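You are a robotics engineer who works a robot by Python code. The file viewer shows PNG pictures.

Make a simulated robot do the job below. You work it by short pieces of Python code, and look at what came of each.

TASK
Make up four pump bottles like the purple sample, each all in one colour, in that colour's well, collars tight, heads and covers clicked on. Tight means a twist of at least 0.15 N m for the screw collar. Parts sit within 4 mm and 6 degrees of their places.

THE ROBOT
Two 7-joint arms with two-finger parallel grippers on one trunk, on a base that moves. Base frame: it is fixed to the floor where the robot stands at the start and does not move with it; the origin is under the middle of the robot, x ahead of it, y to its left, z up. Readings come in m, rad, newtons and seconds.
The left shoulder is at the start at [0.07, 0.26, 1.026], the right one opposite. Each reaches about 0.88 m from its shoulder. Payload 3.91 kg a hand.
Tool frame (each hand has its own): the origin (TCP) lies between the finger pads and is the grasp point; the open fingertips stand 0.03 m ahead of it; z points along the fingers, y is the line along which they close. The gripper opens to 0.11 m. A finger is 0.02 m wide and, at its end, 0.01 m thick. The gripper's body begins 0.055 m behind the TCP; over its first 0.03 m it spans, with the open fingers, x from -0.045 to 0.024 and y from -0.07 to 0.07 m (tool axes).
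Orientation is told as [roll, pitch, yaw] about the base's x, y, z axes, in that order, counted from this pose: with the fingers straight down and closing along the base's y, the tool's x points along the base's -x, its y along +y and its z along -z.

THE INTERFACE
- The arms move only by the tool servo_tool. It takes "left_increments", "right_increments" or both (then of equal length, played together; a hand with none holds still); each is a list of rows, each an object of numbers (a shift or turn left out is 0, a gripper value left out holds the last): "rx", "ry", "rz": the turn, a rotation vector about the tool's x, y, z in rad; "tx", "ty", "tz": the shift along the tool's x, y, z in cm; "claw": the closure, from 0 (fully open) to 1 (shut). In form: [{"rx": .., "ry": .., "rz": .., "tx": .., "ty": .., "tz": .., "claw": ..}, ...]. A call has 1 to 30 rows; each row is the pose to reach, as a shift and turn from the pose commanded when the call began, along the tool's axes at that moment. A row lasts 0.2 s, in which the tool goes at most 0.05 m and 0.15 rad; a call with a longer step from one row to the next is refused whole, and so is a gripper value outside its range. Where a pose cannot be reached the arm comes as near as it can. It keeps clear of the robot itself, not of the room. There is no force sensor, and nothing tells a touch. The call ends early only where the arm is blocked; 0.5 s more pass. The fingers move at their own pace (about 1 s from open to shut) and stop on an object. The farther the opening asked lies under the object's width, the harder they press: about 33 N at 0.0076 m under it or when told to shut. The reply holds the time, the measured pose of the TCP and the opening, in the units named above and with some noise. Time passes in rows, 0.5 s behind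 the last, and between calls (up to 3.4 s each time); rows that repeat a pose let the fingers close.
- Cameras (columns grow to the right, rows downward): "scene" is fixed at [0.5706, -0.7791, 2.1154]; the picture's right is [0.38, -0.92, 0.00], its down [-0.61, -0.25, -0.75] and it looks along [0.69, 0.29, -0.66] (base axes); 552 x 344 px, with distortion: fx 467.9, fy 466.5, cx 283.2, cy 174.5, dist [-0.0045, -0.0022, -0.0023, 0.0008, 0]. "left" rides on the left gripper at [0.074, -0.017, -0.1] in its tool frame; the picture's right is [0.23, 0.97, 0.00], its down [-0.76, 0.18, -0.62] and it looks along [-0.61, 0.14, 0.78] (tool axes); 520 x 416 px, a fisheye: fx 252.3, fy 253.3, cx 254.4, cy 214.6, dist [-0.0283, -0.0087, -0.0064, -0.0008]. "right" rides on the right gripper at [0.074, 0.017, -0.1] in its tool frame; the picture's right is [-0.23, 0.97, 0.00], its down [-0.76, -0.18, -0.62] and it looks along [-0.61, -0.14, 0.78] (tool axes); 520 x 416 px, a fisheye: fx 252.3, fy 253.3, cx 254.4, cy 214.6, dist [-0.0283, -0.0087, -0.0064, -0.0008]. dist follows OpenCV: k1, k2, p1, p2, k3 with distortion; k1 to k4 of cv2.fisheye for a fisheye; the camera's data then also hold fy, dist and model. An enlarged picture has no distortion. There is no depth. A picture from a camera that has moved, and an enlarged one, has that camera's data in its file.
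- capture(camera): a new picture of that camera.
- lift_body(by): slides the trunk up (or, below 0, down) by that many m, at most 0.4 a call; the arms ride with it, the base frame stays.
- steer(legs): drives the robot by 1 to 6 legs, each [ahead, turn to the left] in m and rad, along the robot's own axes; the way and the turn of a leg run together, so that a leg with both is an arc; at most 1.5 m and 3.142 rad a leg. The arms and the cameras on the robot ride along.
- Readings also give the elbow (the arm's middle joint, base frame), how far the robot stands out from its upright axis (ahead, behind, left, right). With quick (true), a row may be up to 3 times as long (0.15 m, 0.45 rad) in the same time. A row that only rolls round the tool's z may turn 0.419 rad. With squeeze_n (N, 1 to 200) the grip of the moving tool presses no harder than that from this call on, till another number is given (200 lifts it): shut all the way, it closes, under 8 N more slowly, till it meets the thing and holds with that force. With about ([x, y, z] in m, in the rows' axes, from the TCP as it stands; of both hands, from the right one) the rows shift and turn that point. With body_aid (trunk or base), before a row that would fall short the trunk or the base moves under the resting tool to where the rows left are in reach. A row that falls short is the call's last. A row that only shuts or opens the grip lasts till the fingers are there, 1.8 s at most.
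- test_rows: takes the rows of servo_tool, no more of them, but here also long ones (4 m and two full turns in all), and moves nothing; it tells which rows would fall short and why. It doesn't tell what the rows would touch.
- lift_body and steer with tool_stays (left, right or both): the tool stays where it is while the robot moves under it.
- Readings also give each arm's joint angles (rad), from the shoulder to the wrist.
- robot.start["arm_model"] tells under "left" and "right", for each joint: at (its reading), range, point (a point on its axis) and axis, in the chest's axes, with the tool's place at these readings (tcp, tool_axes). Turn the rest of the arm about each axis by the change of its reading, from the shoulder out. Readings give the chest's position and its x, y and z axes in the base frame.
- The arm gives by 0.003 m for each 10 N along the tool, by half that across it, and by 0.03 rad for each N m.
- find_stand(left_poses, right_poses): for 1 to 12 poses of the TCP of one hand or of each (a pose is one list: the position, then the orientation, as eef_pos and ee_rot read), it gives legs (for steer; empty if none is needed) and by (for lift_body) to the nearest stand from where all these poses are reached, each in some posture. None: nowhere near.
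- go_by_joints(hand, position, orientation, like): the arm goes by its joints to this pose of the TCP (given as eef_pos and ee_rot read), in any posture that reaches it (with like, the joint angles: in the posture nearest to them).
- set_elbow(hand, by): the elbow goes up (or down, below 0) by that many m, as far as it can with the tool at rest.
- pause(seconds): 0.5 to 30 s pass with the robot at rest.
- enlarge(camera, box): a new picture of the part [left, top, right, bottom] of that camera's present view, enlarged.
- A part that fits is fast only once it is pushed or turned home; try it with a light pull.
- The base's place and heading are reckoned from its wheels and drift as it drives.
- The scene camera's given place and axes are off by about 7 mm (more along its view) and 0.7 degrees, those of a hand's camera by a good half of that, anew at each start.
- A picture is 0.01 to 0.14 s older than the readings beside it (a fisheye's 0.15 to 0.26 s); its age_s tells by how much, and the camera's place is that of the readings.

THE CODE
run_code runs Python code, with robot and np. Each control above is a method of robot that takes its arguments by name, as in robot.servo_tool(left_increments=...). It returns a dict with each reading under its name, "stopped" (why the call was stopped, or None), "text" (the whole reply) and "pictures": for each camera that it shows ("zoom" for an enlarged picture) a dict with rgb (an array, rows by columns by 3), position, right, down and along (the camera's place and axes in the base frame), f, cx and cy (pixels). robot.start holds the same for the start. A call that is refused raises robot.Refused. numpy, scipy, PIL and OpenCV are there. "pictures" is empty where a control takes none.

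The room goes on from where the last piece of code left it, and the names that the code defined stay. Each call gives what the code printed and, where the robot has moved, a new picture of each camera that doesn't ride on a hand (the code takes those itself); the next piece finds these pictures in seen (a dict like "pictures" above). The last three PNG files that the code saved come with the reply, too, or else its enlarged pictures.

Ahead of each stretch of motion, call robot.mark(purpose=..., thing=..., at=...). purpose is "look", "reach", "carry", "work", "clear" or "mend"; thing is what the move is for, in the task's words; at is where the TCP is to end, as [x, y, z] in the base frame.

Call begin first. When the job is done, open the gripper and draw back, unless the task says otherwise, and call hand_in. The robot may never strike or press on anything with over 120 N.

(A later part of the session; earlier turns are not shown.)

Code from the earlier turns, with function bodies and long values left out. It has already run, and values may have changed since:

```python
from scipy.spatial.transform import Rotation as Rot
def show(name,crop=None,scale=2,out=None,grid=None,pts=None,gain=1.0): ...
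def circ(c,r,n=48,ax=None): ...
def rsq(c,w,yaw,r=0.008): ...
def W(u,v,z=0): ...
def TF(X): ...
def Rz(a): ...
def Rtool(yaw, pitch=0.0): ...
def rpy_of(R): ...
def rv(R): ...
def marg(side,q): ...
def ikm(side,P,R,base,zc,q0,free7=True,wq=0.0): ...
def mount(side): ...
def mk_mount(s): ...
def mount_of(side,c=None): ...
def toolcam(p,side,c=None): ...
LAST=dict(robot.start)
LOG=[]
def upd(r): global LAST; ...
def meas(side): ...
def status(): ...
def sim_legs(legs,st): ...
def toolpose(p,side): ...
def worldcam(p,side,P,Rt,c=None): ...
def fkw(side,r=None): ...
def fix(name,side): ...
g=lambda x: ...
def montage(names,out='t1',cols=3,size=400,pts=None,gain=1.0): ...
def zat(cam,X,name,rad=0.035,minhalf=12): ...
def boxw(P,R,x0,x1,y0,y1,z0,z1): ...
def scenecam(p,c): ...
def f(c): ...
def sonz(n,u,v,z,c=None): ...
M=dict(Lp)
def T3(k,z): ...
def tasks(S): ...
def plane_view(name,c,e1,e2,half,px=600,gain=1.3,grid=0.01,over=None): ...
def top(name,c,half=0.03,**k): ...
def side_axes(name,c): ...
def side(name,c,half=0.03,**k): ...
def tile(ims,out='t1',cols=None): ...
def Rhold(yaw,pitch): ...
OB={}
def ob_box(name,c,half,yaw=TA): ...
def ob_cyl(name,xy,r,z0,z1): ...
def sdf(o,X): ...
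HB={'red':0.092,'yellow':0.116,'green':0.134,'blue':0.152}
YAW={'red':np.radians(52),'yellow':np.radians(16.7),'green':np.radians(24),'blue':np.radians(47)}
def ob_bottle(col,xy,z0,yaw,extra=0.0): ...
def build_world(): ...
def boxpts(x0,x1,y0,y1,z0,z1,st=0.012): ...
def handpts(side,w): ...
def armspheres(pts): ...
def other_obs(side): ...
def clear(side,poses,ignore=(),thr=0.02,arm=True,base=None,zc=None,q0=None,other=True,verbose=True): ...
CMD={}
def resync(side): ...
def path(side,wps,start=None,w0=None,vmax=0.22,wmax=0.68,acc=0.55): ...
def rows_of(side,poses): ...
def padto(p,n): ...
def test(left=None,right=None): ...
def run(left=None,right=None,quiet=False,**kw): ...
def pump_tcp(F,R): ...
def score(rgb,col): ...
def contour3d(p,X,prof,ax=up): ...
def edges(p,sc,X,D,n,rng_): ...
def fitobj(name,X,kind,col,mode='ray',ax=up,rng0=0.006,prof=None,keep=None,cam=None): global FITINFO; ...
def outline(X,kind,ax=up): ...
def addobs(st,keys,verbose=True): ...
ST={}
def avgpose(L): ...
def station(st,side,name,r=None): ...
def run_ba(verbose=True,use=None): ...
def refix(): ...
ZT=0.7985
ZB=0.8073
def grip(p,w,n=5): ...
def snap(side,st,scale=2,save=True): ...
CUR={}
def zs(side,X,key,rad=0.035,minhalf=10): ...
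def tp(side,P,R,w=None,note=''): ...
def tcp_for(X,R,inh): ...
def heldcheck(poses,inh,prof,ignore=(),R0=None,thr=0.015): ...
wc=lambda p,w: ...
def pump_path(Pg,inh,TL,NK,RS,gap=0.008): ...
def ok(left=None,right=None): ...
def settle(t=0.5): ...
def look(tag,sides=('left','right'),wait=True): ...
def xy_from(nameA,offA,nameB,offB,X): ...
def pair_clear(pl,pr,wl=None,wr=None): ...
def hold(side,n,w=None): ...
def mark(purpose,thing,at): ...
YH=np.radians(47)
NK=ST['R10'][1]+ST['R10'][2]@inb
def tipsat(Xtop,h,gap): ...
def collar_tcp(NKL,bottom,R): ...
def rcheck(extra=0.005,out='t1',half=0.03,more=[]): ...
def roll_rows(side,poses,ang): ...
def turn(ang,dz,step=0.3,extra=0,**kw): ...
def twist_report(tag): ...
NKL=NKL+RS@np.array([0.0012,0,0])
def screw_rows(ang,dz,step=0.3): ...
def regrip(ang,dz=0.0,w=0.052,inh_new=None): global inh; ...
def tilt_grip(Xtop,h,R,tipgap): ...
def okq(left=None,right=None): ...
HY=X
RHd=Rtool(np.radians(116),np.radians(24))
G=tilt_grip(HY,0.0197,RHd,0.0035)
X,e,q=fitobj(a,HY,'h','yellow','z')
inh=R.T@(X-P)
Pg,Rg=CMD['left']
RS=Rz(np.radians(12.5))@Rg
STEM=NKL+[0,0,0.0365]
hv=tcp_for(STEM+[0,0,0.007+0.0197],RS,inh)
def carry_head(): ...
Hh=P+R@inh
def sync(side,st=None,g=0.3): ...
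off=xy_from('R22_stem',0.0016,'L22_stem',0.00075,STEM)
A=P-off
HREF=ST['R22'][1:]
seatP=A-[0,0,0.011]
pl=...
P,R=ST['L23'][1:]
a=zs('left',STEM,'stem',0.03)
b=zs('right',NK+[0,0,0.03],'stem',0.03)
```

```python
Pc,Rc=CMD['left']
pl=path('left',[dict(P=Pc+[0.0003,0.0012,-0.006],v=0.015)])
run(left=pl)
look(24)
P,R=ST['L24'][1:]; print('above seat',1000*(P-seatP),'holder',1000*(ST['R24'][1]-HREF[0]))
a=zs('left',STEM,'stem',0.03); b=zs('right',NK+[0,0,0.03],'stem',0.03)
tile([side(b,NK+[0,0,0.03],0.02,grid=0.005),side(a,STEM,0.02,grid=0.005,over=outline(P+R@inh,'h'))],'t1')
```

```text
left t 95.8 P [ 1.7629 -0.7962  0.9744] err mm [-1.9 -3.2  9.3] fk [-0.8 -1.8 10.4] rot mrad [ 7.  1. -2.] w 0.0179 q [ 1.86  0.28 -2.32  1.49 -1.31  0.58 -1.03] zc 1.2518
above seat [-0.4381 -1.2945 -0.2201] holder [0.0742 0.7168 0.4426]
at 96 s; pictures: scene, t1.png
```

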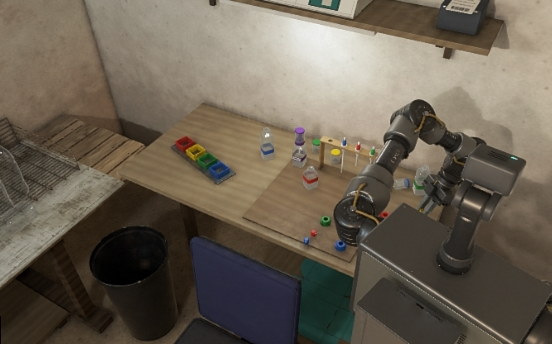

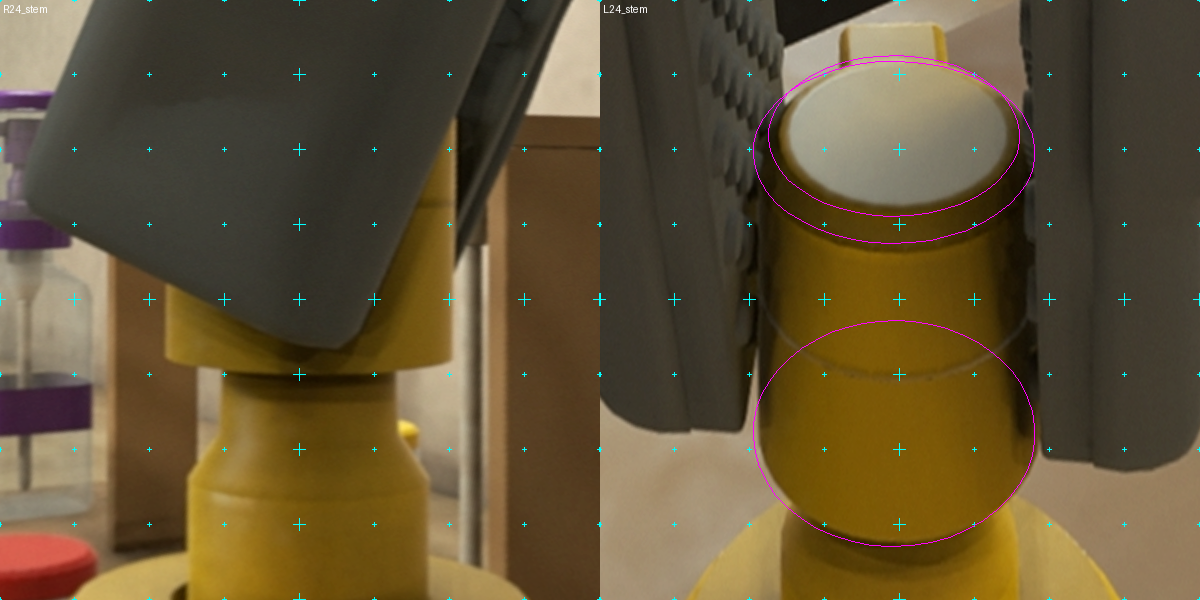

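```python
P24=ST['L24'][1]; Pc,Rc=CMD['left']
pull=np.r_[Pc[:2]+[0,0.0003],P24[2]+0.0025]
run(left=path('left',[dict(P=pull,v=0.025)]))
look(25)
P,R=ST['L25'][1:]; print('moved up mm',1000*(P-P24),'holder',1000*(ST['R25'][1]-HREF[0]))
b=zs('right',NK+[0,0,0.03],'stem',0.03)
tile([side('R23_stem',NK+[0,0,0.03],0.02,grid=0.005),side(b,NK+[0,0,0.03],0.02,grid=0.005)],'t1')
```

```text
left t 97.4 P [ 1.7635 -0.7945  0.9763] err mm [-1.3 -1.8 -1. ] fk [-1.1 -0.2 -1.3] rot mrad [1. 1. 0.] w 0.0179 q [ 1.87  0.29 -2.31  1.51 -1.31  0.57 -1.02] zc 1.2503
moved up mm [-0.247   1.901   1.9438] holder [0.2931 1.3929 2.8022]
at 98 s; pictures: scene, t1.png
```

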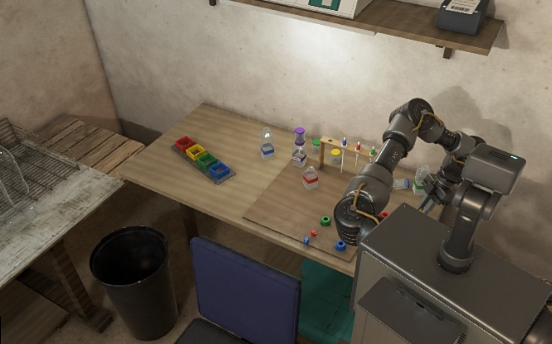

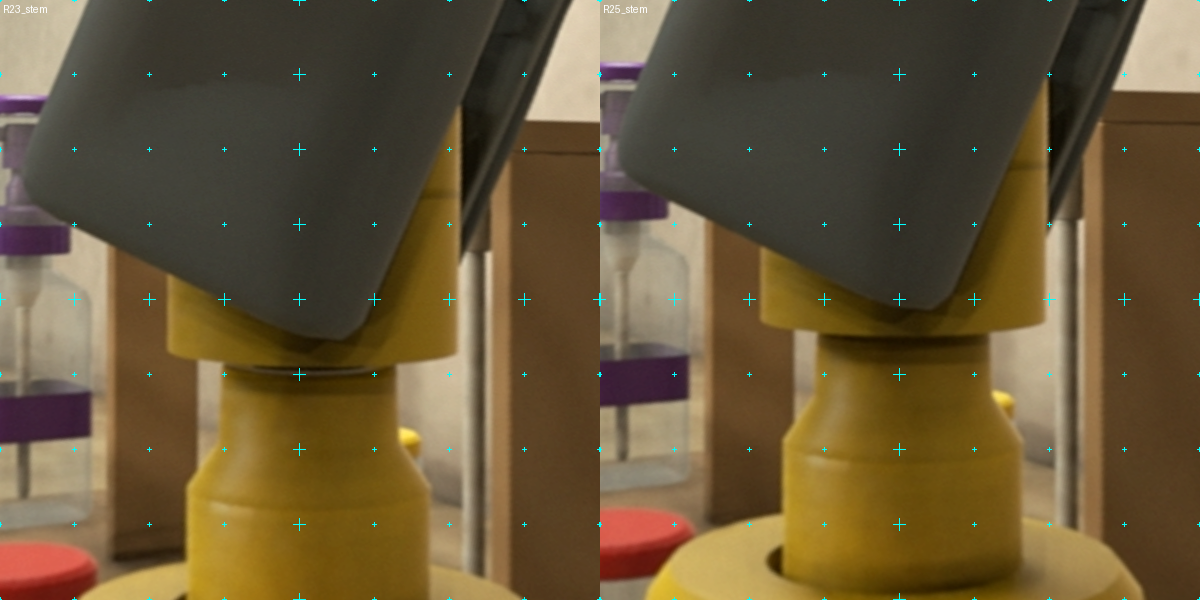

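```python
sync('left'); Pg,Rg=CMD['left']
BOT=np.r_[(ST['L25'][1]+ST['L25'][2]@inh)[:2],ZT+0.0025]; inbot=ST['L25'][2].T@(BOT-ST['L25'][1]); print(inbot)
RY=W(0.11,0.555,ZB); print(RY)
for k in ('b_yellow','n_yellow','p_yellow'): OB.pop(k,None)
def bottle_prof(H): return [(z,0.032) for z in np.linspace(0,H-0.02,6)]
def relay_path(dst,yaws,zlift=0.045):
    Rs=[Rz(np.radians(a))@Rg for a in yaws]
    via=[BOT+[0,0,0.02],BOT+[0.05,0.054,zlift],np.r_[1.775,-0.56,ZT+zlift],dst+[0.01,-0.03,0.035]]
    return path('left',[dict(P=tcp_for(via[0],Rg,inbot),b=0.015,v=0.08),dict(P=tcp_for(via[1],Rs[0],inbot),R=Rs[0],b=0.04),dict(P=tcp_for(via[2],Rs[1],inbot),R=Rs[1],b=0.08),dict(P=tcp_for(via[3],Rs[2],inbot),R=Rs[2],b=0.03),dict(P=tcp_for(dst+[0,0,0.008],Rs[2],inbot),v=0.08)],vmax=0.18)
for yaws in ((-5,-20,-25),(-10,-35,-35),(-10,-45,-45),(0,0,0)):
    pl=relay_path(RY,yaws); print(yaws,okq(pl))
```

```text
[0.0627 0.0003 0.1645]
[ 1.6858 -0.2611  0.8073]
(-5, -20, -25) left hand would fall short: row 11, 12, 13, 14, 15, 16, 17, 18, 19 (row 11: joint 3, 5 at its end (1 is at the shoulder); short by 0.023 m and 0.0 rad
(-10, -35, -35) left hand would fall short: row 11, 12, 13, 14, 15, 16, 17, 18, 19 (row 11: joint 3, 5 at its end (1 is at the shoulder); short by 0.02 m and 0.0 rad;
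(-10, -45, -45) left hand would fall short: row 11, 12, 13, 14, 15, 16, 17, 18, 19 (row 11: joint 3, 5 at its end (1 is at the shoulder); short by 0.019 m and 0.0 rad
(0, 0, 0) left hand would fall short: row 11, 12, 13, 14, 15, 16, 17, 18, 19 (row 11: joint 3, 5 at its end (1 is at the shoulder); short by 0.028 m and 0.0 rad
at 98 s; pictures: scene
```

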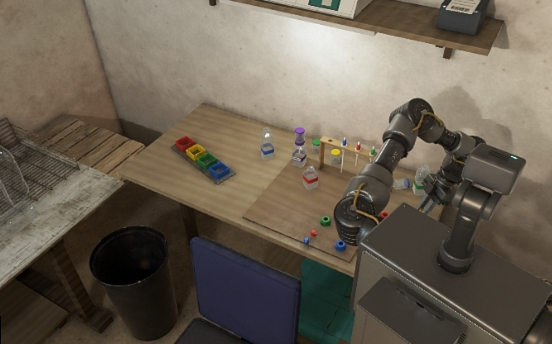

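```python
def okdz(pl,dz,side='left'):
    P,R=CMD[side]; pre_=[(P-np.array([0,0,dz*t]),R,pl[0][2]) for t in (0.33,0.66,1)]
    p2=pre_+[(a-np.array([0,0,dz]),b,c) for a,b,c in pl]
    st=int(np.ceil(len(p2)/30)); t=robot.test_rows(**{side+'_increments':rows_of(side,p2[::-1][::st][::-1])})['text']
    return t[:170]
for dz in (0.06,0.11,0.16):
    for yaws in ((-5,-20,-25),(-10,-35,-35)):
        print(dz,yaws,okdz(relay_path(RY,yaws),dz))
def track(side,poses,zc,q0=None,base=None,show_=True):
    q=np.array(LAST[side+'_joint angles']) if q0 is None else np.array(q0); out=[]; base=LAST['robot x, y, heading'] if base is None else base
    for P,R,w in poses:
        for _ in range(2): q,m,pts=ikm(side,P,R,base,zc,q,wq=0.7)
        out.append((m,q.copy(),pts))
    if show_:
        i=int(np.argmin([o[0] for o in out])); print('zc',zc,'min margin %.2f at %d'%(out[i][0],i),np.round(out[i][1],2),'end',np.round(q,2),'j7 range',np.round([min(o[1][6] for o in out),max(o[1][6] for o in out)],2))
    return out
for zc_ in (1.25,1.31,1.36,1.41): track('left',relay_path(RY,(-10,-35,-35)),zc_)
```

```text
0.06 (-5, -20, -25) left hand would fall short: row 16, 17, 18, 19, 20, 21, 22 (row 16: joint 3, 5 at its end (1 is at the shoulder); short by 0.02 m and 0.0 rad; another posture of the arm 
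0.06 (-10, -35, -35) left hand would fall short: row 16, 17, 18, 19, 20, 21, 22 (row 16: joint 3, 5 at its end (1 is at the shoulder); short by 0.022 m and 0.0 rad; another posture of the arm
0.11 (-5, -20, -25) every row is in reach
0.11 (-10, -35, -35) left hand would fall short: row 19, 20 (row 19: joint 3, 5 at its end (1 is at the shoulder); short by 0.012 m and 0.0 rad; another posture of the arm reaches the last po
0.16 (-5, -20, -25) every row is in reach
0.16 (-10, -35, -35) every row is in reach
zc 1.25 min margin -0.42 at 14 [ 2.65  1.44 -2.73  1.91 -1.77 -0.2  -2.27] end [-0.22  2.08 -0.61  1.88 -0.92 -0.05 -2.39] j7 range [-2.39 -1.02]
zc 1.31 min margin -0.24 at 15 [ 0.98  1.59 -1.17  1.83 -1.66 -0.36 -2.4 ] end [-0.38  1.96 -0.51  1.82 -0.91 -0.15 -2.39] j7 range [-2.4  -1.02]
zc 1.36 min margin -0.02 at 15 [ 1.82  1.55 -2.19  1.78 -1.47 -0.39 -2.41] end [ 1.17  1.61 -1.67  1.68 -1.29 -0.4  -2.58] j7 range [-2.58 -1.05]
zc 1.41 min margin 0.16 at 12 [ 1.66  1.22 -2.29  1.79 -1.3  -0.32 -2.08] end [ 1.28  1.54 -1.96  1.6  -1.11 -0.39 -2.59] j7 range [-2.59 -1.1 ]
at 98 s; pictures: scene
```

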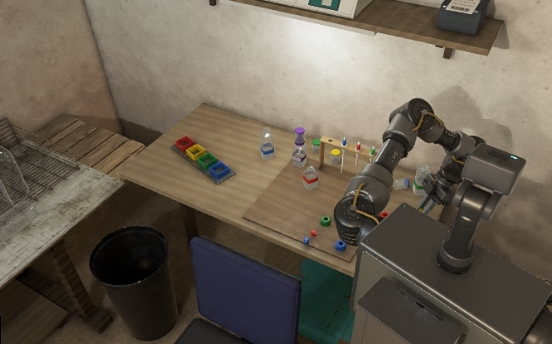

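```python
full=relay_path(RY,(-5,-20,-25))
heldcheck(full[2:],inbot,bottle_prof(0.114),R0=Rg,thr=0.02)
R1=Rz(np.radians(-5))@Rg; R2=Rz(np.radians(-15))@Rg
p1=path('left',[dict(P=Pg+[0,0,0.02],b=0.015,v=0.08),dict(P=tcp_for(BOT+[0.05,0.054,0.045],R1,inbot),R=R1,b=0.04),dict(P=tcp_for([1.79,-0.62,ZT+0.047],R2,inbot),R=R2)],vmax=0.18)
print(okq(p1))
CMD['right']=(CMD['right'][0],CMD['right'][1])
mark('carry','the yellow bottle to the front of the board, to wait for its cover',tcp_for(RY,Rg,inbot))
pr=hold('right',3,0.085)
run(left=hold('left',3)+p1,right=pr)
r=upd(robot.lift_body(by=0.16,tool_stays='left')); status()
```

```text
held near: {'otherhand': (0.011, 0), 'c_green': (0.014, 9), 'board': (0.008, 16), 'table': (0.017, 16)}
OK
left t 101.0 P [ 1.7957 -0.6291  1.0246] err mm [ 1.8 -0.3  3.3] fk [ 1.5 -0.5  4.4] rot mrad [ 6. -2.  1.] w 0.0179 q [ 2.1   0.57 -2.53  1.71 -1.32  0.43 -1.46] zc 1.2505
right t 101.0 P [ 1.7528 -0.7938  0.8707] err mm [-0.2 -0.8  0.3] fk [-0.3 -0.9  0.1] rot mrad [-1.  3. -1.] w 0.0856 q [ 0.96 -0.16 -2.04  1.06  0.54 -0.06 -1.92] zc 1.2505
t 103.8 base [1.1922, -0.848, -0.389] table frame [-0.3151 -0.0832] -15.9 chest z 1.4109
left [ 1.7963 -0.6287  1.0233] [-0.007 -0.422  1.987] w 0.0179 q [ 1.73  0.52 -2.55  1.52 -1.1   0.26 -1.42] elb [0.19 0.22 1.44]
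right [ 1.7539 -0.7941  1.0294] [-0.031  1.484 -2.348] w 0.0856 q [ 0.96 -0.16 -2.04  1.05  0.54 -0.06 -1.92] elb [-0.01 -0.35  1.19]
at 104 s; pictures: scene
```

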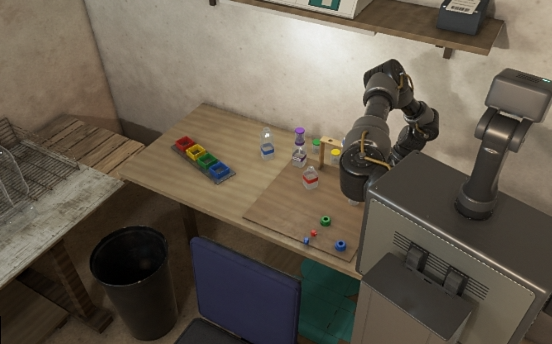

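```python
P,R=avgpose([meas('left'),fkw('left')]); CMD['left']=(P,CMD['left'][1])
R3=Rz(np.radians(-25))@Rg
pl=path('left',[dict(P=tcp_for([1.775,-0.5,ZT+0.055],R3,inbot),R=R3,b=0.08),dict(P=tcp_for(RY+[0.01,-0.03,0.045],R3,inbot),b=0.035),dict(P=tcp_for(RY+[0,0,0.007],R3,inbot),v=0.08)],vmax=0.18)
heldcheck(pl,inbot,bottle_prof(0.114),R0=Rg,thr=0.02); ok(pl)
run(left=pl)
look(26,('left',))
P,R=ST['L26'][1:]; Bh=P+R@inbot; print('bottom',Bh,Bh[2]-ZB)
show('L26_all',out='t1');
```

```text
held near: {'board': (0.007, 13), 'table': (0.016, 13)}
left t 107.2 P [ 1.6866 -0.2704  0.9921] err mm [-1.5  0.1  2. ] fk [-1.3  0.3  3. ] rot mrad [10.  2.  1.] w 0.0179 q [ 1.52  1.49 -2.22  1.55 -1.16 -0.32 -2.4 ] zc 1.4092
bottom [ 1.6847 -0.2596  0.8176] 0.01031382481354226
at 108 s; pictures: scene, t1.png
```

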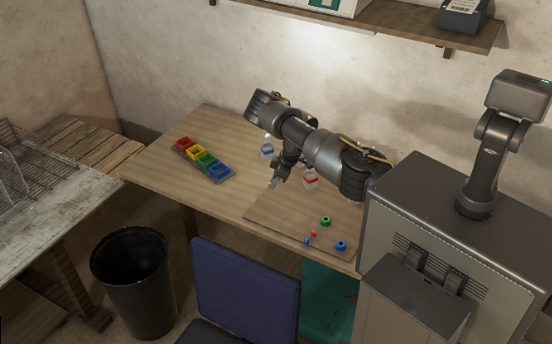

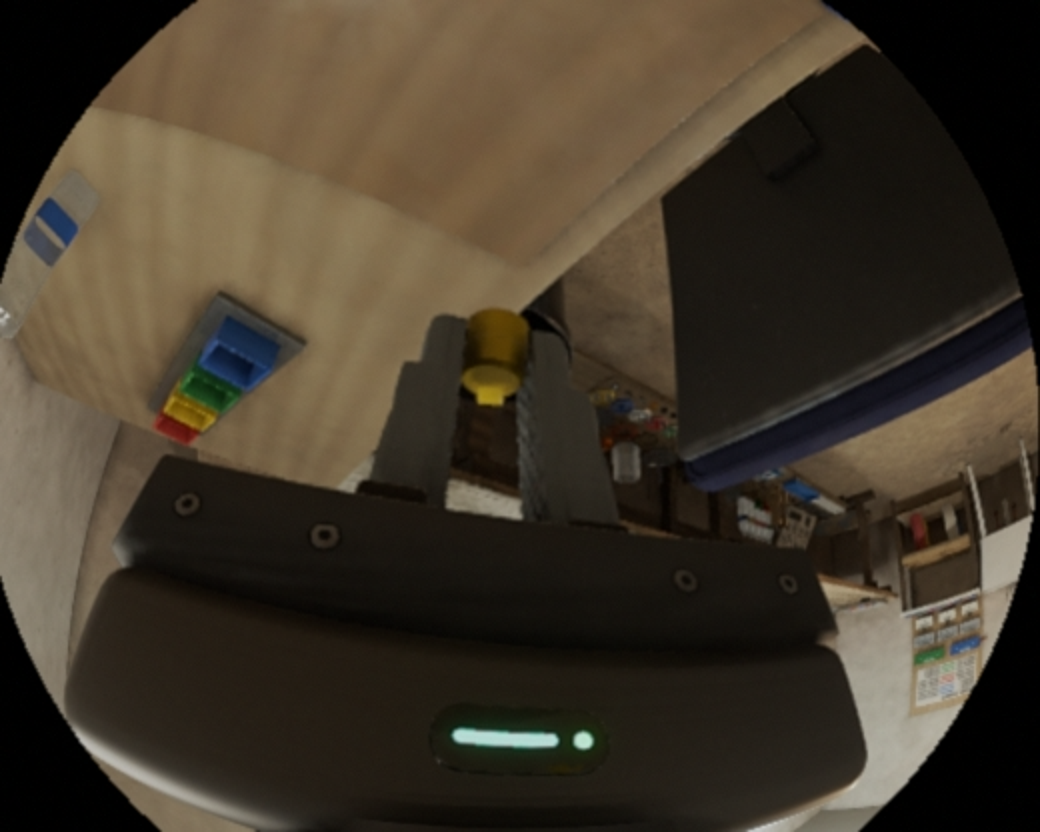

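```python
look(27,('right',),wait=False)
show('R27_all',out='t1')
n=zs('right',np.r_[NK[:2],ZT+0.08],'b',0.12)
if n: show(n,out='t2',gain=1.3)
```

```text
at 108 s; pictures: t1.png, t2.png
```

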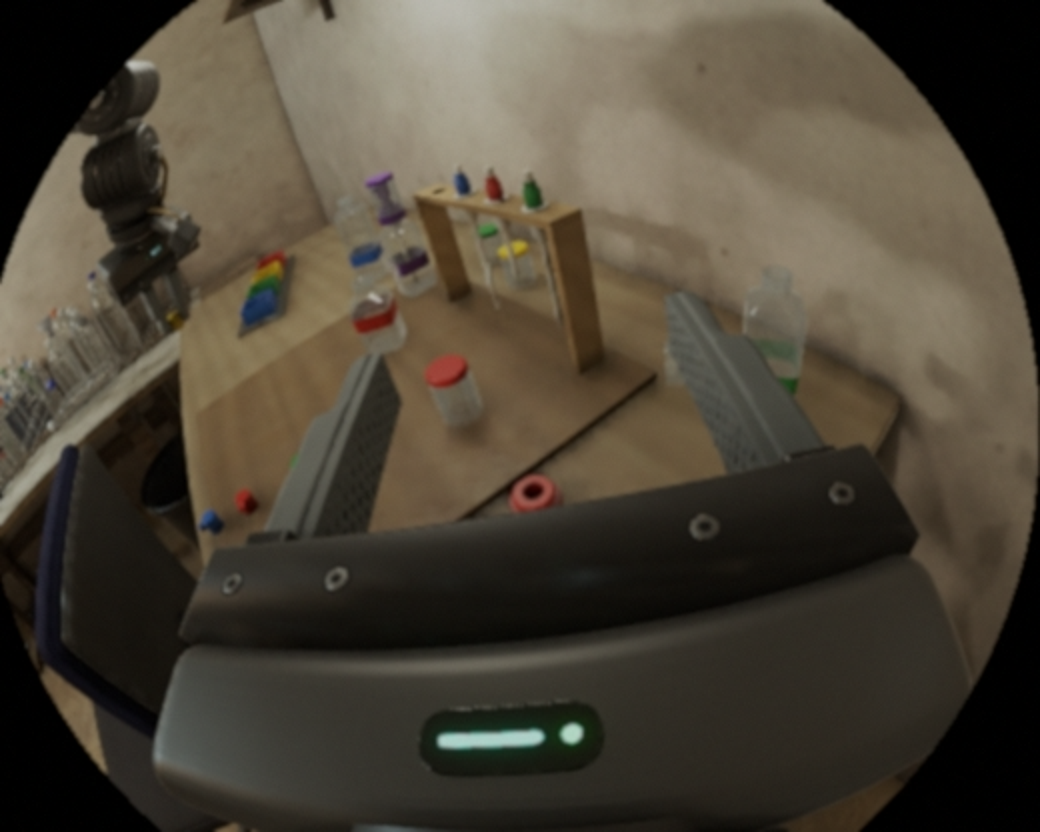

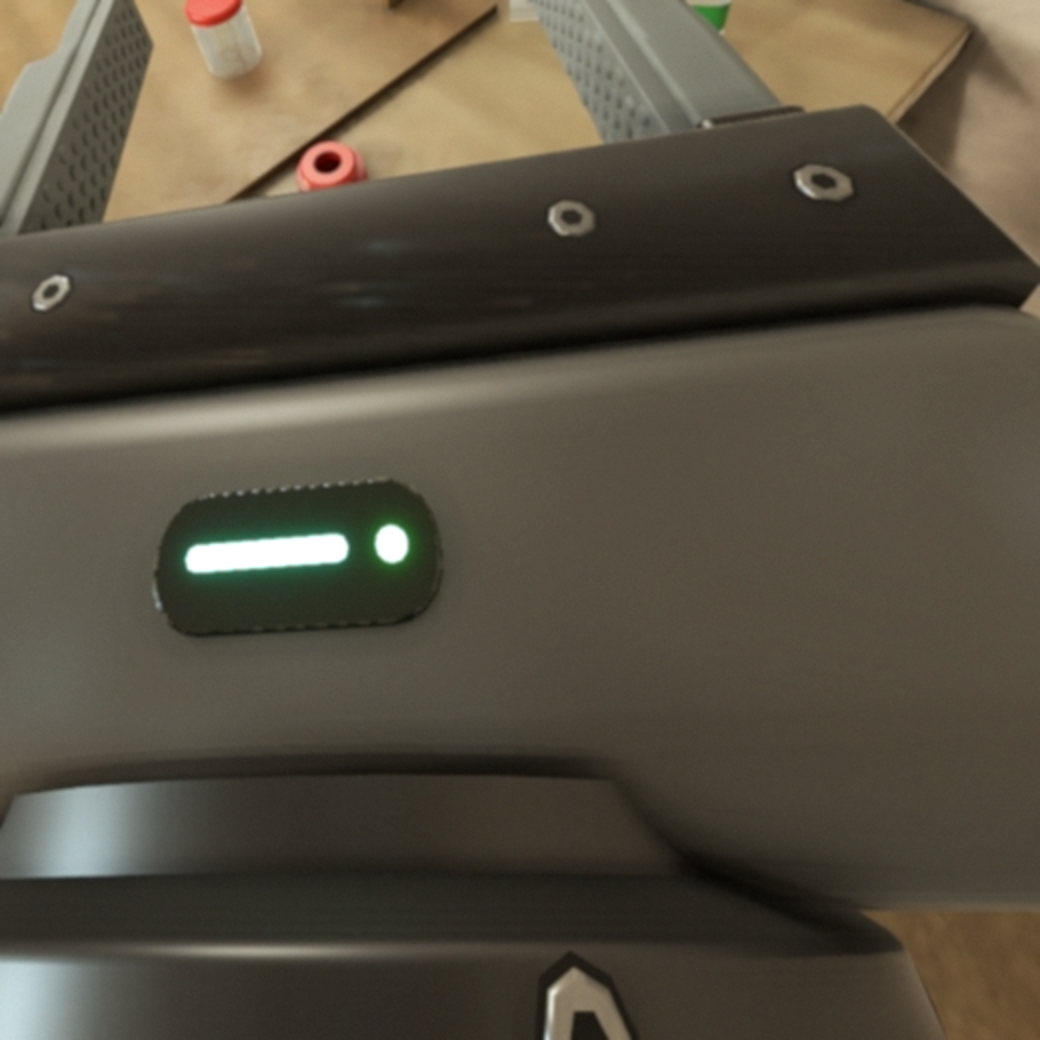

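```python
P,R=avgpose([meas('right'),fkw('right')]); CMD['right']=(P,CMD['right'][1])
dirH=np.array([np.cos(YH),np.sin(YH),0])
pr=path('right',[dict(P=P-0.10*dirH)],vmax=0.12)
sync('left')
pl=path('left',[dict(P=tcp_for([1.775,-0.5,ZT+0.04],R3,inbot),b=0.08),dict(P=tcp_for([1.78,-0.65,ZT+0.04],R2,inbot),R=R2)])
ok(pl,pr)
mark('mend','the yellow bottle, whose head came off',P-0.1*dirH)
run(left=pl,right=pr)
look(28)
show('R28_all',out='t1');
```

```text
left t 110.3 P [ 1.7842 -0.658   1.0149] err mm [0.3 0.8 0.6] fk [-0.1  1.7 -0.1] rot mrad [-3. -1.  3.] w 0.0179 q [ 1.6   0.56 -2.27  1.49 -1.3   0.14 -1.44] zc 1.4124
right t 110.3 P [ 1.6873 -0.8667  1.0282] err mm [ 2.8 -0.6 -1. ] fk [ 2.6 -0.6  0.7] rot mrad [-0.  1. -2.] w 0.0856 q [ 0.99  0.09 -2.12  1.43  0.66 -0.14 -2.06] zc 1.4124
at 111 s; pictures: scene, t1.png
```

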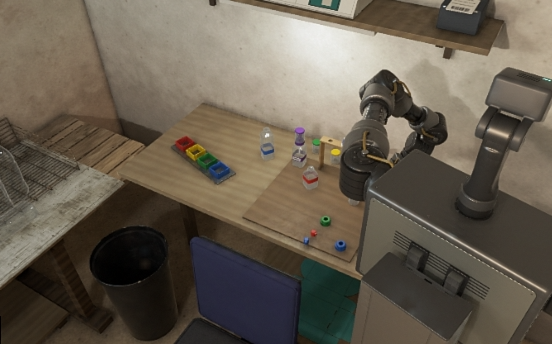

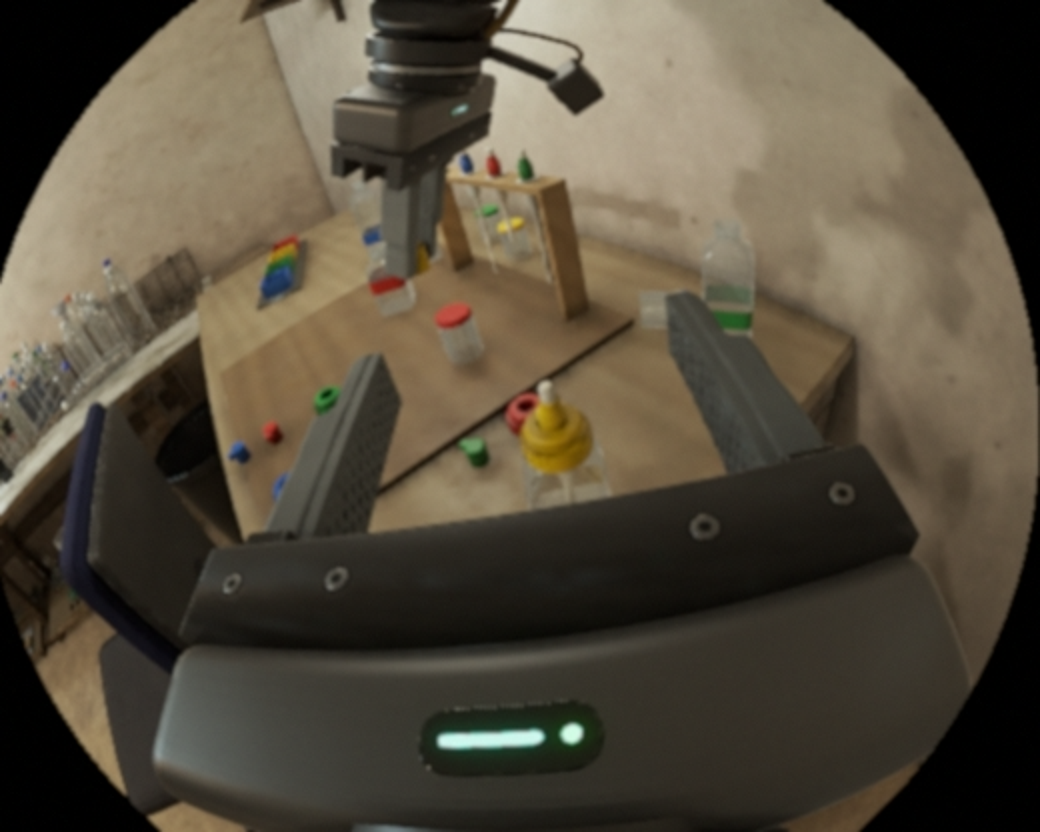

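```python
print(len(p1),[ (x['t'],x['left_width'],x['right_width']) for x in LOG[-12:]])
n=zs('right',NK+[0,0,0.01],'c_yellow',0.03); X,e,q=fitobj(n,NK+[0,0,0.010],'c','yellow','z'); print(X-NK,e,q)
r=upd(robot.lift_body(by=-0.162,tool_stays='left')); status()
look(29)
n=zs('right',NK+[0,0,0.01],'c_yellow',0.04); X2,e,q=fitobj(n,NK+[0,0,0.010],'c','yellow','ray'); print(X2-NK,e,q)
n2=zs('right',np.r_[NK[:2],ZT+0.07],'b',0.08)
B0=np.r_[X[:2],ZT]
tile([side(n,NK+[0,0,0.015],0.03,grid=0.005),side(n2,B0+[0,0,0.06],0.07,over=[rsq(B0+[0,0,z],0.0495,YH) for z in (0,0.036,0.057)])],'t1')
```

```text
8 [(94.5, 0.0179, 0.0494), (95.0, 0.0179, 0.0494), (95.8, 0.0179, 0.0494), (96.3, 0.0179, 0.0494), (97.4, 0.0179, 0.0494), (97.9, 0.0179, 0.0494), (101.0, 0.0179, 0.0856), (103.8, 0.0179, 0.0856), (107.2, 0.0179, 0.0856), (107.7, 0.0179, 0.0856), (110.3, 0.0179, 0.0856), (110.8, 0.0179, 0.0856)]
[-0.0006  0.0016  0.01  ] 0.2 0.87
t 113.7 base [1.1922, -0.848, -0.389] table frame [-0.3151 -0.0832] -15.9 chest z 1.2484
left [ 1.7845 -0.6578  1.0149] [ 0.    -0.424  1.981] w 0.0179 q [ 1.98  0.59 -2.31  1.7  -1.47  0.36 -1.42] elb [0.17 0.25 1.36]
right [ 1.6872 -0.8673  0.8669] [-0.03   1.485 -2.347] w 0.0856 q [ 0.99  0.09 -2.12  1.43  0.66 -0.14 -2.06] elb [-0.02 -0.44  1.03]
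[-0.0019  0.0015  0.0096] 0.15 0.27
at 114 s; pictures: scene, t1.png
```

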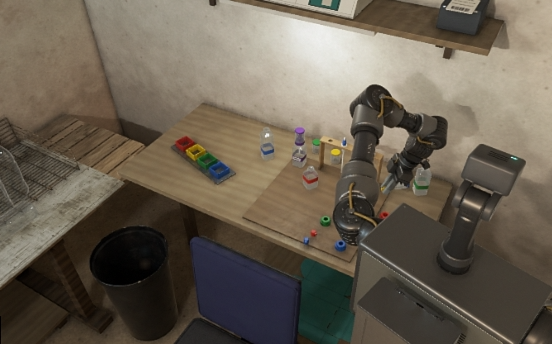

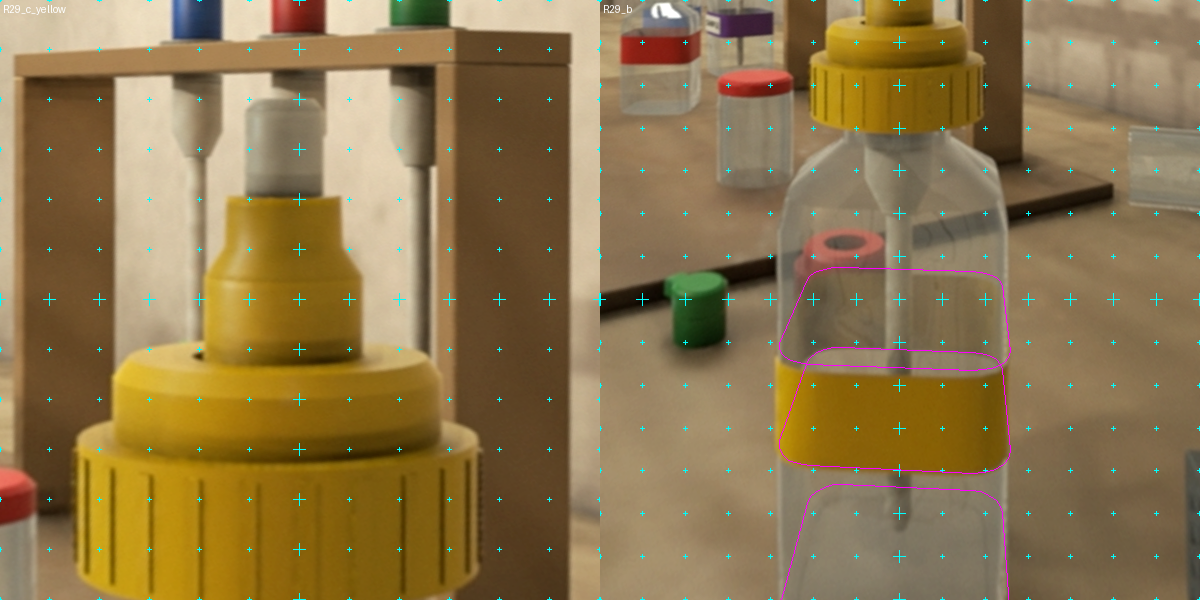

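```python
NK=NK+[-0.0014,0.0014,0]; STEM=STEM+[-0.0014,0.0014,0]
P,R=ST['L29'][1:]; CMD['left']=(P,CMD['left'][1]); sync('left')
hv=A+[-0.0014,0.0014,0.009]; RS=ST['L22'][2]
pl=path('left',[dict(P=hv+[0,0.01,0.022],R=RS,b=0.018),dict(P=hv,v=0.06)],vmax=0.16); ok(pl)
mark('mend','the yellow head onto the pump again',seatP)
run(left=pl)
look(30)
P,R=ST['L30'][1:]; Hh=P+R@inh; print(Hh-STEM)
a=zs('left',STEM,'stem',0.03); b=zs('right',NK+[0,0,0.036],'stem',0.03)
tile([side(b,NK+[0,0,0.036],0.02,grid=0.005),side(a,STEM,0.02,grid=0.005,over=outline(Hh,'h')[:1]+[circ(STEM,0.004)])],'t1')
```

```text
left t 116.1 P [ 1.762  -0.7941  0.9919] err mm [-1.1 -1.3 -3.2] fk [-1.6 -1.6 -2.2] rot mrad [-5. -2. -0.] w 0.0179 q [ 1.92  0.28 -2.34  1.54 -1.28  0.61 -1.  ] zc 1.2484
[-0.001   0.0002  0.0287]
at 117 s; pictures: scene, t1.png
```

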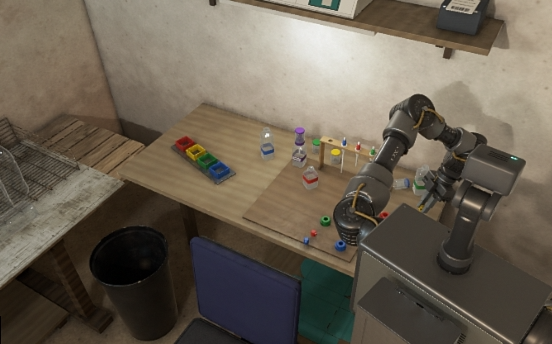

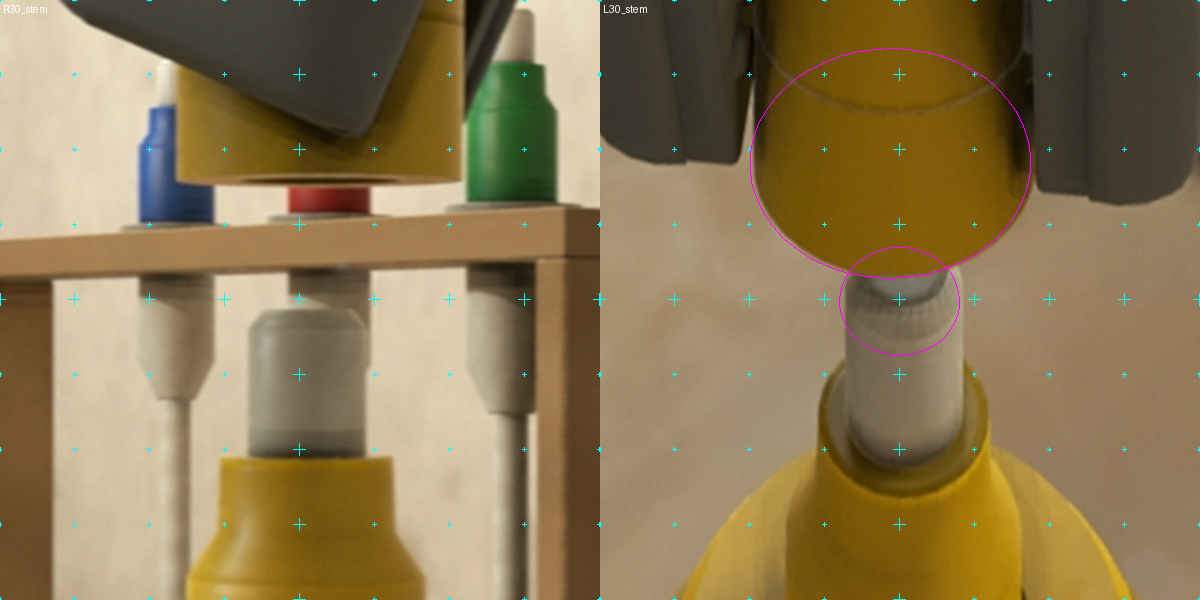

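```python
off=xy_from('R30_stem',0.00083,'L30_stem',-0.00087,STEM); print(off)
sync('left'); P,R=CMD['left']; A2=P-off; seatP=A2-[0,0,0.0087+0.010]
pl=path('left',[dict(P=A2-[0,0,0.004],v=0.02,b=0.002),dict(P=seatP+[0,0,0.001],v=0.02,b=0.0),dict(P=seatP+[0.0005,0.002,-0.013],v=0.02)])
mark('work','press the yellow head home',seatP)
run(left=pl,squeeze_n=200)
look(31)
P,R=ST['L31'][1:]; print('above seat',1000*(P-seatP))
a=zs('left',STEM,'stem',0.03); b=zs('right',NK+[0,0,0.03],'stem',0.03)
tile([side(b,NK+[0,0,0.025],0.025,grid=0.005),side(a,STEM,0.02,grid=0.005,over=outline(P+R@inh,'h'))],'t1')
```

```text
[ 0.     -0.0013  0.    ]
left t 118.6 P [ 1.7622 -0.7927  0.9735] err mm [-0.4 -2.2 12.6] fk [ 0.2 -2.2 13.6] rot mrad [-2.  0. -0.] w 0.0179 q [ 1.88  0.28 -2.35  1.51 -1.27  0.59 -1.01] zc 1.2497
above seat [0.826  0.0428 0.4586]
at 119 s; pictures: scene, t1.png
```

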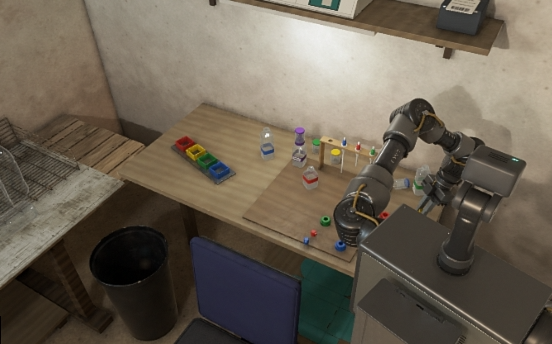

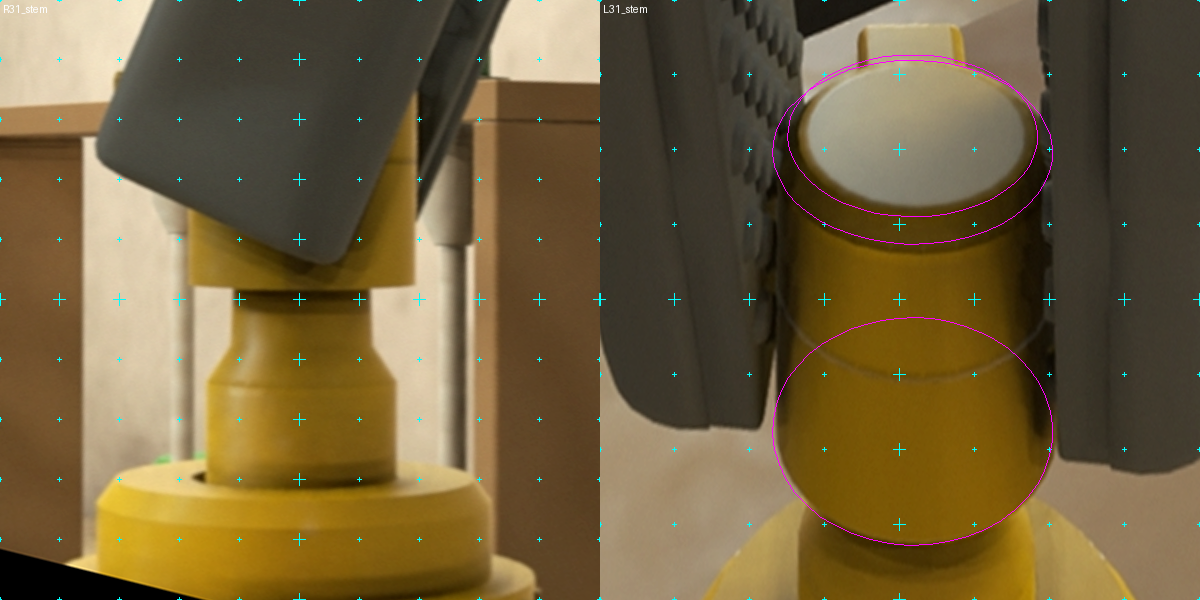

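```python
P31=ST['L31'][1]; Pc,Rc=CMD['left']
run(left=path('left',[dict(P=P31+[0,0,0.008],v=0.03)]))
look(32)
P,R=ST['L32'][1:]; print('up',1000*(P-P31))
b=zs('right',NK+[0,0,0.03],'stem',0.035)
tile([side('R31_stem',NK+[0,0,0.025],0.025,grid=0.005),side(b,NK+[0,0,0.025],0.025,grid=0.005)],'t1')
```

```text
left t 120.4 P [ 1.7644 -0.7911  0.9833] err mm [1.5 1.4 0.9] fk [-0.5  0.5  0.1] rot mrad [-4. -1. -0.] w 0.0179 q [ 1.9   0.28 -2.34  1.53 -1.28  0.6  -1.01] zc 1.2482
up [0.9604 1.306  9.0647]
at 121 s; pictures: scene, t1.png
```

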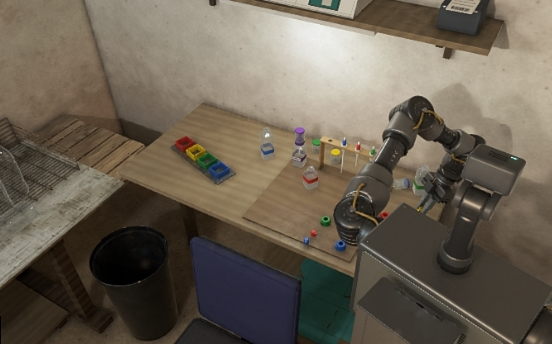

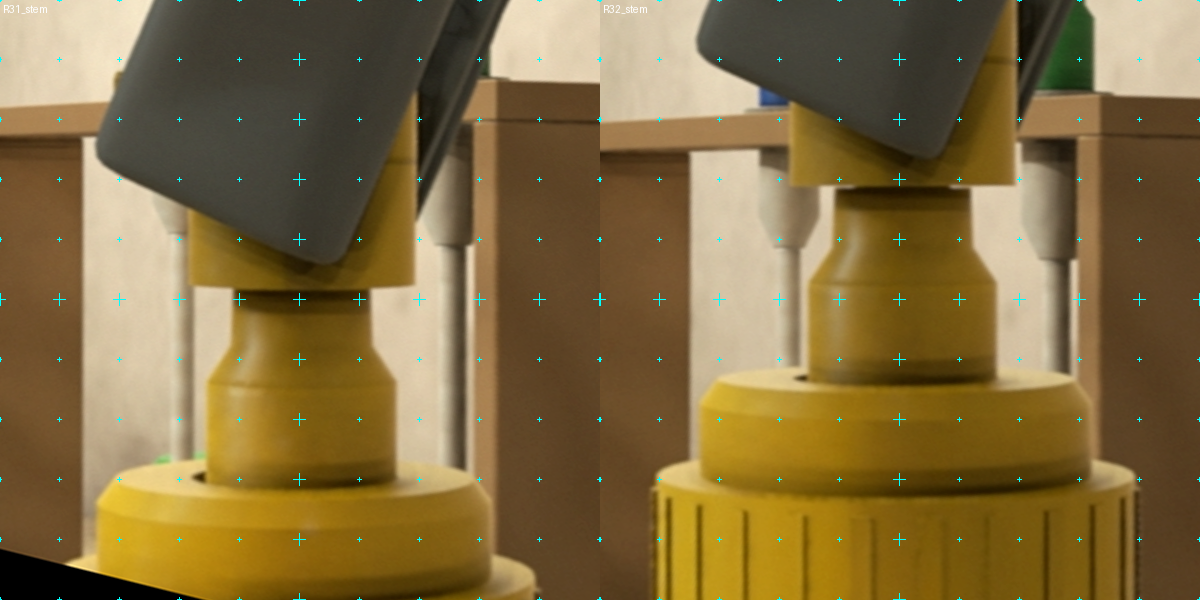

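```python
sync('left'); Pg,Rg=CMD['left']; P,R=ST['L32'][1:]
BOT=np.r_[(P+R@inh)[:2],ZT+0.0087]; inbot=R.T@(BOT-P); print(inbot)
R1=Rz(np.radians(-5))@Rg; R2=Rz(np.radians(-15))@Rg; R3=Rz(np.radians(-25))@Rg
p1=path('left',[dict(P=tcp_for(BOT+[0.005,0.01,0.036],Rg,inbot),b=0.025,v=0.1),dict(P=tcp_for([1.785,-0.64,ZT+0.047],R2,inbot),R=R2)],vmax=0.16)
heldcheck(p1,inbot,bottle_prof(0.114),R0=Rg,thr=0.02); ok(p1)
mark('carry','the yellow bottle to the front of the board, to wait for its cover',tcp_for(RY,R3,inbot))
run(left=p1)
r=upd(robot.lift_body(by=0.16,tool_stays='left'))
look(33,wait=False); P,R=ST['L33'][1:]
b=zs('right',P+R@inh-[0,0,0.06],'b',0.09)
tile([side(b,P+R@inh-[0,0,0.06],0.08,grid=0)],'t1')
```

```text
[0.0624 0.0004 0.1651]
held near: {}
left t 122.8 P [ 1.7888 -0.6498  1.0219] err mm [-0.1 -0.6  0.2] fk [-1.7 -0.6 -0.5] rot mrad [-0.  4.  6.] w 0.0179 q [ 2.1   0.53 -2.53  1.73 -1.28  0.46 -1.4 ] zc 1.2482
at 126 s; pictures: scene, t1.png
```

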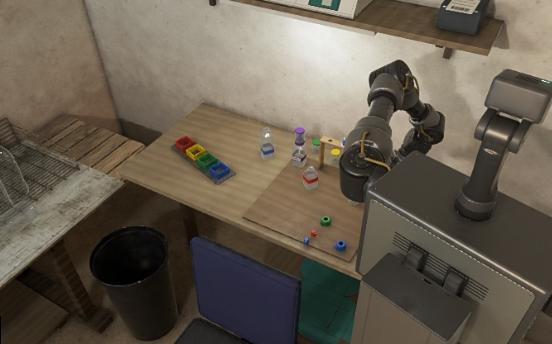

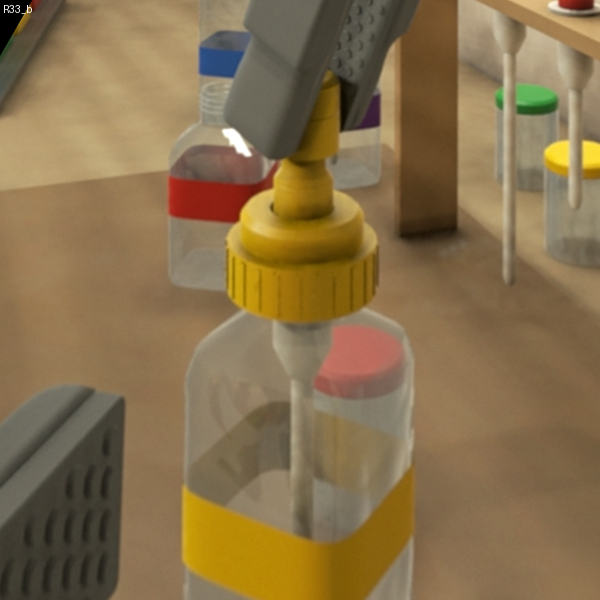

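```python
sync('left')
pl=path('left',[dict(P=tcp_for([1.775,-0.5,ZT+0.055],R3,inbot),R=R3,b=0.08),dict(P=tcp_for(RY+[0.01,-0.03,0.045],R3,inbot),b=0.035),dict(P=tcp_for(RY+[0,0,0.004],R3,inbot),v=0.07)],vmax=0.17)
heldcheck(pl,inbot,bottle_prof(0.114),R0=Rg,thr=0.015); ok(pl)
run(left=pl)
look(34)
P,R=ST['L34'][1:]; Bh=P+R@inbot; print('bottom',Bh,Bh[2]-ZB)
b=zs('right',Bh+[0,0,0.08],'b',0.11)
tile([side(b,Bh+[0,0,0.08],0.1,grid=0,over=[rsq(np.r_[Bh[:2],ZB],0.0495,YH-np.radians(25))])],'t1')
```

```text
held near: {'board': (0.004, 14), 'table': (0.013, 14)}
left t 129.8 P [ 1.6876 -0.2733  0.9882] err mm [-0.4 -2.4  0.7] fk [-1.1 -0.5  0.6] rot mrad [-1. -2.  2.] w 0.0179 q [ 1.52  1.49 -2.21  1.55 -1.14 -0.31 -2.41] zc 1.4068
bottom [ 1.6861 -0.2621  0.8125] 0.005173420057161593
at 130 s; pictures: scene, t1.png
```

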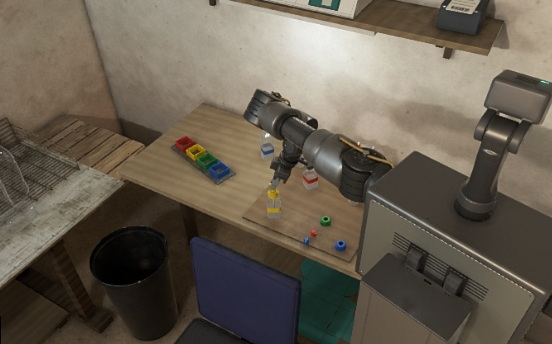

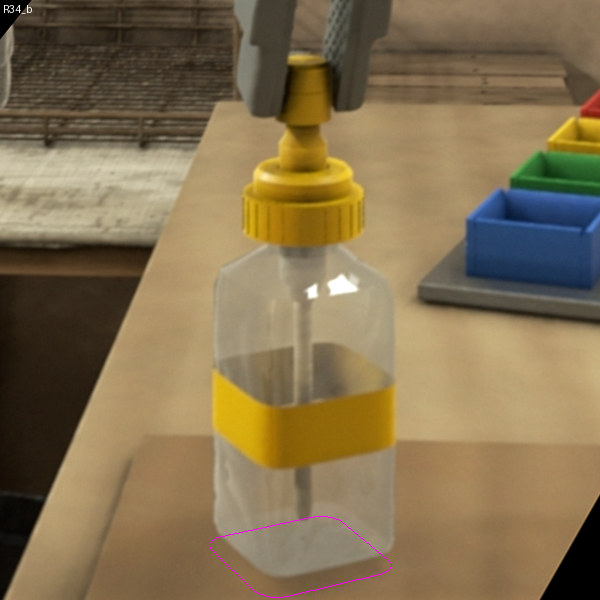

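```python
sync('left'); P,R=CMD['left']; dn=P-[0,0,Bh[2]-ZB+0.001]
run(left=path('left',[dict(P=dn,v=0.02)])+[(dn,R,0.0),(dn,R,0.04)])
M['b_yellow']=np.r_[Bh[:2],ZB]; YAW['yellow']=YH-np.radians(25); ob_bottle('yellow',Bh,ZB,YAW['yellow'],extra=0.047)
# green bottle from the earlier hand views
for n in ('L3_bg',):
    pass
BG=np.r_[M['b_green'][:2],ZT]; RG=Rtool(YAW['green'],np.radians(25))
def bottle_grip(Bb,H,R,depth=0.040):
    return np.array(Bb)+[0,0,H-depth]-0.018*R[:,2]
G=bottle_grip(BG,HB['green'],RG); hov=G+[0,0,0.06]-0.025*RG[:,2]
pl=path('left',[dict(P=dn+[0,0,0.04]-0.01*R[:,2],b=0.025,v=0.12),dict(P=[1.80,-0.52,1.035],R=Rtool(np.radians(70),np.radians(18)),w=0.06,b=0.12),dict(P=hov+[-0.02,0.02,0.015],R=RG,w=0.08,b=0.025),dict(P=hov)])
o=track('left',pl,1.41); clear('left',pl,arm=False); print(okq(pl),len(pl)); print([round(max(x[2][4][2],x[2][3][2]),2) for x in o], TF(o[-1][2][4]))
```

```text
left t 131.4 P [ 1.6881 -0.2714  0.9831] err mm [0.1 0.4 0.5] fk [-1.4  1.3  0.1] rot mrad [-2.  0.  3.] w 0.0396 q [ 1.5   1.48 -2.22  1.54 -1.12 -0.3  -2.4 ] zc 1.4068
zc 1.41 min margin 0.13 at 2 [ 1.6   1.5  -2.11  1.66 -1.34 -0.35 -2.38] end [ 1.37  0.23 -2.14  0.49 -0.93  0.01 -3.45] j7 range [-3.45 -2.33]
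left n 17 margin (9, 0) j7  near: {'finger-n_yellow': (-0.0, 0)}
left hand would fall short: row 16, 17 (row 16: joint 3, 7 at its end (1 is at the shoulder); short by 0.012 m and 0.017 rad; another posture of the a 17
[np.float64(1.39), np.float64(1.39), np.float64(1.4), np.float64(1.4), np.float64(1.41), np.float64(1.41), np.float64(1.41), np.float64(1.41), np.float64(1.41), np.float64(1.41), np.float64(1.4), np.float64(1.39), np.float64(1.38), np.float64(1.37), np.float64(1.35), np.float64(1.33), np.float64(1.32)] [0.3935 0.0316 1.2327]
at 131 s; pictures: scene
```

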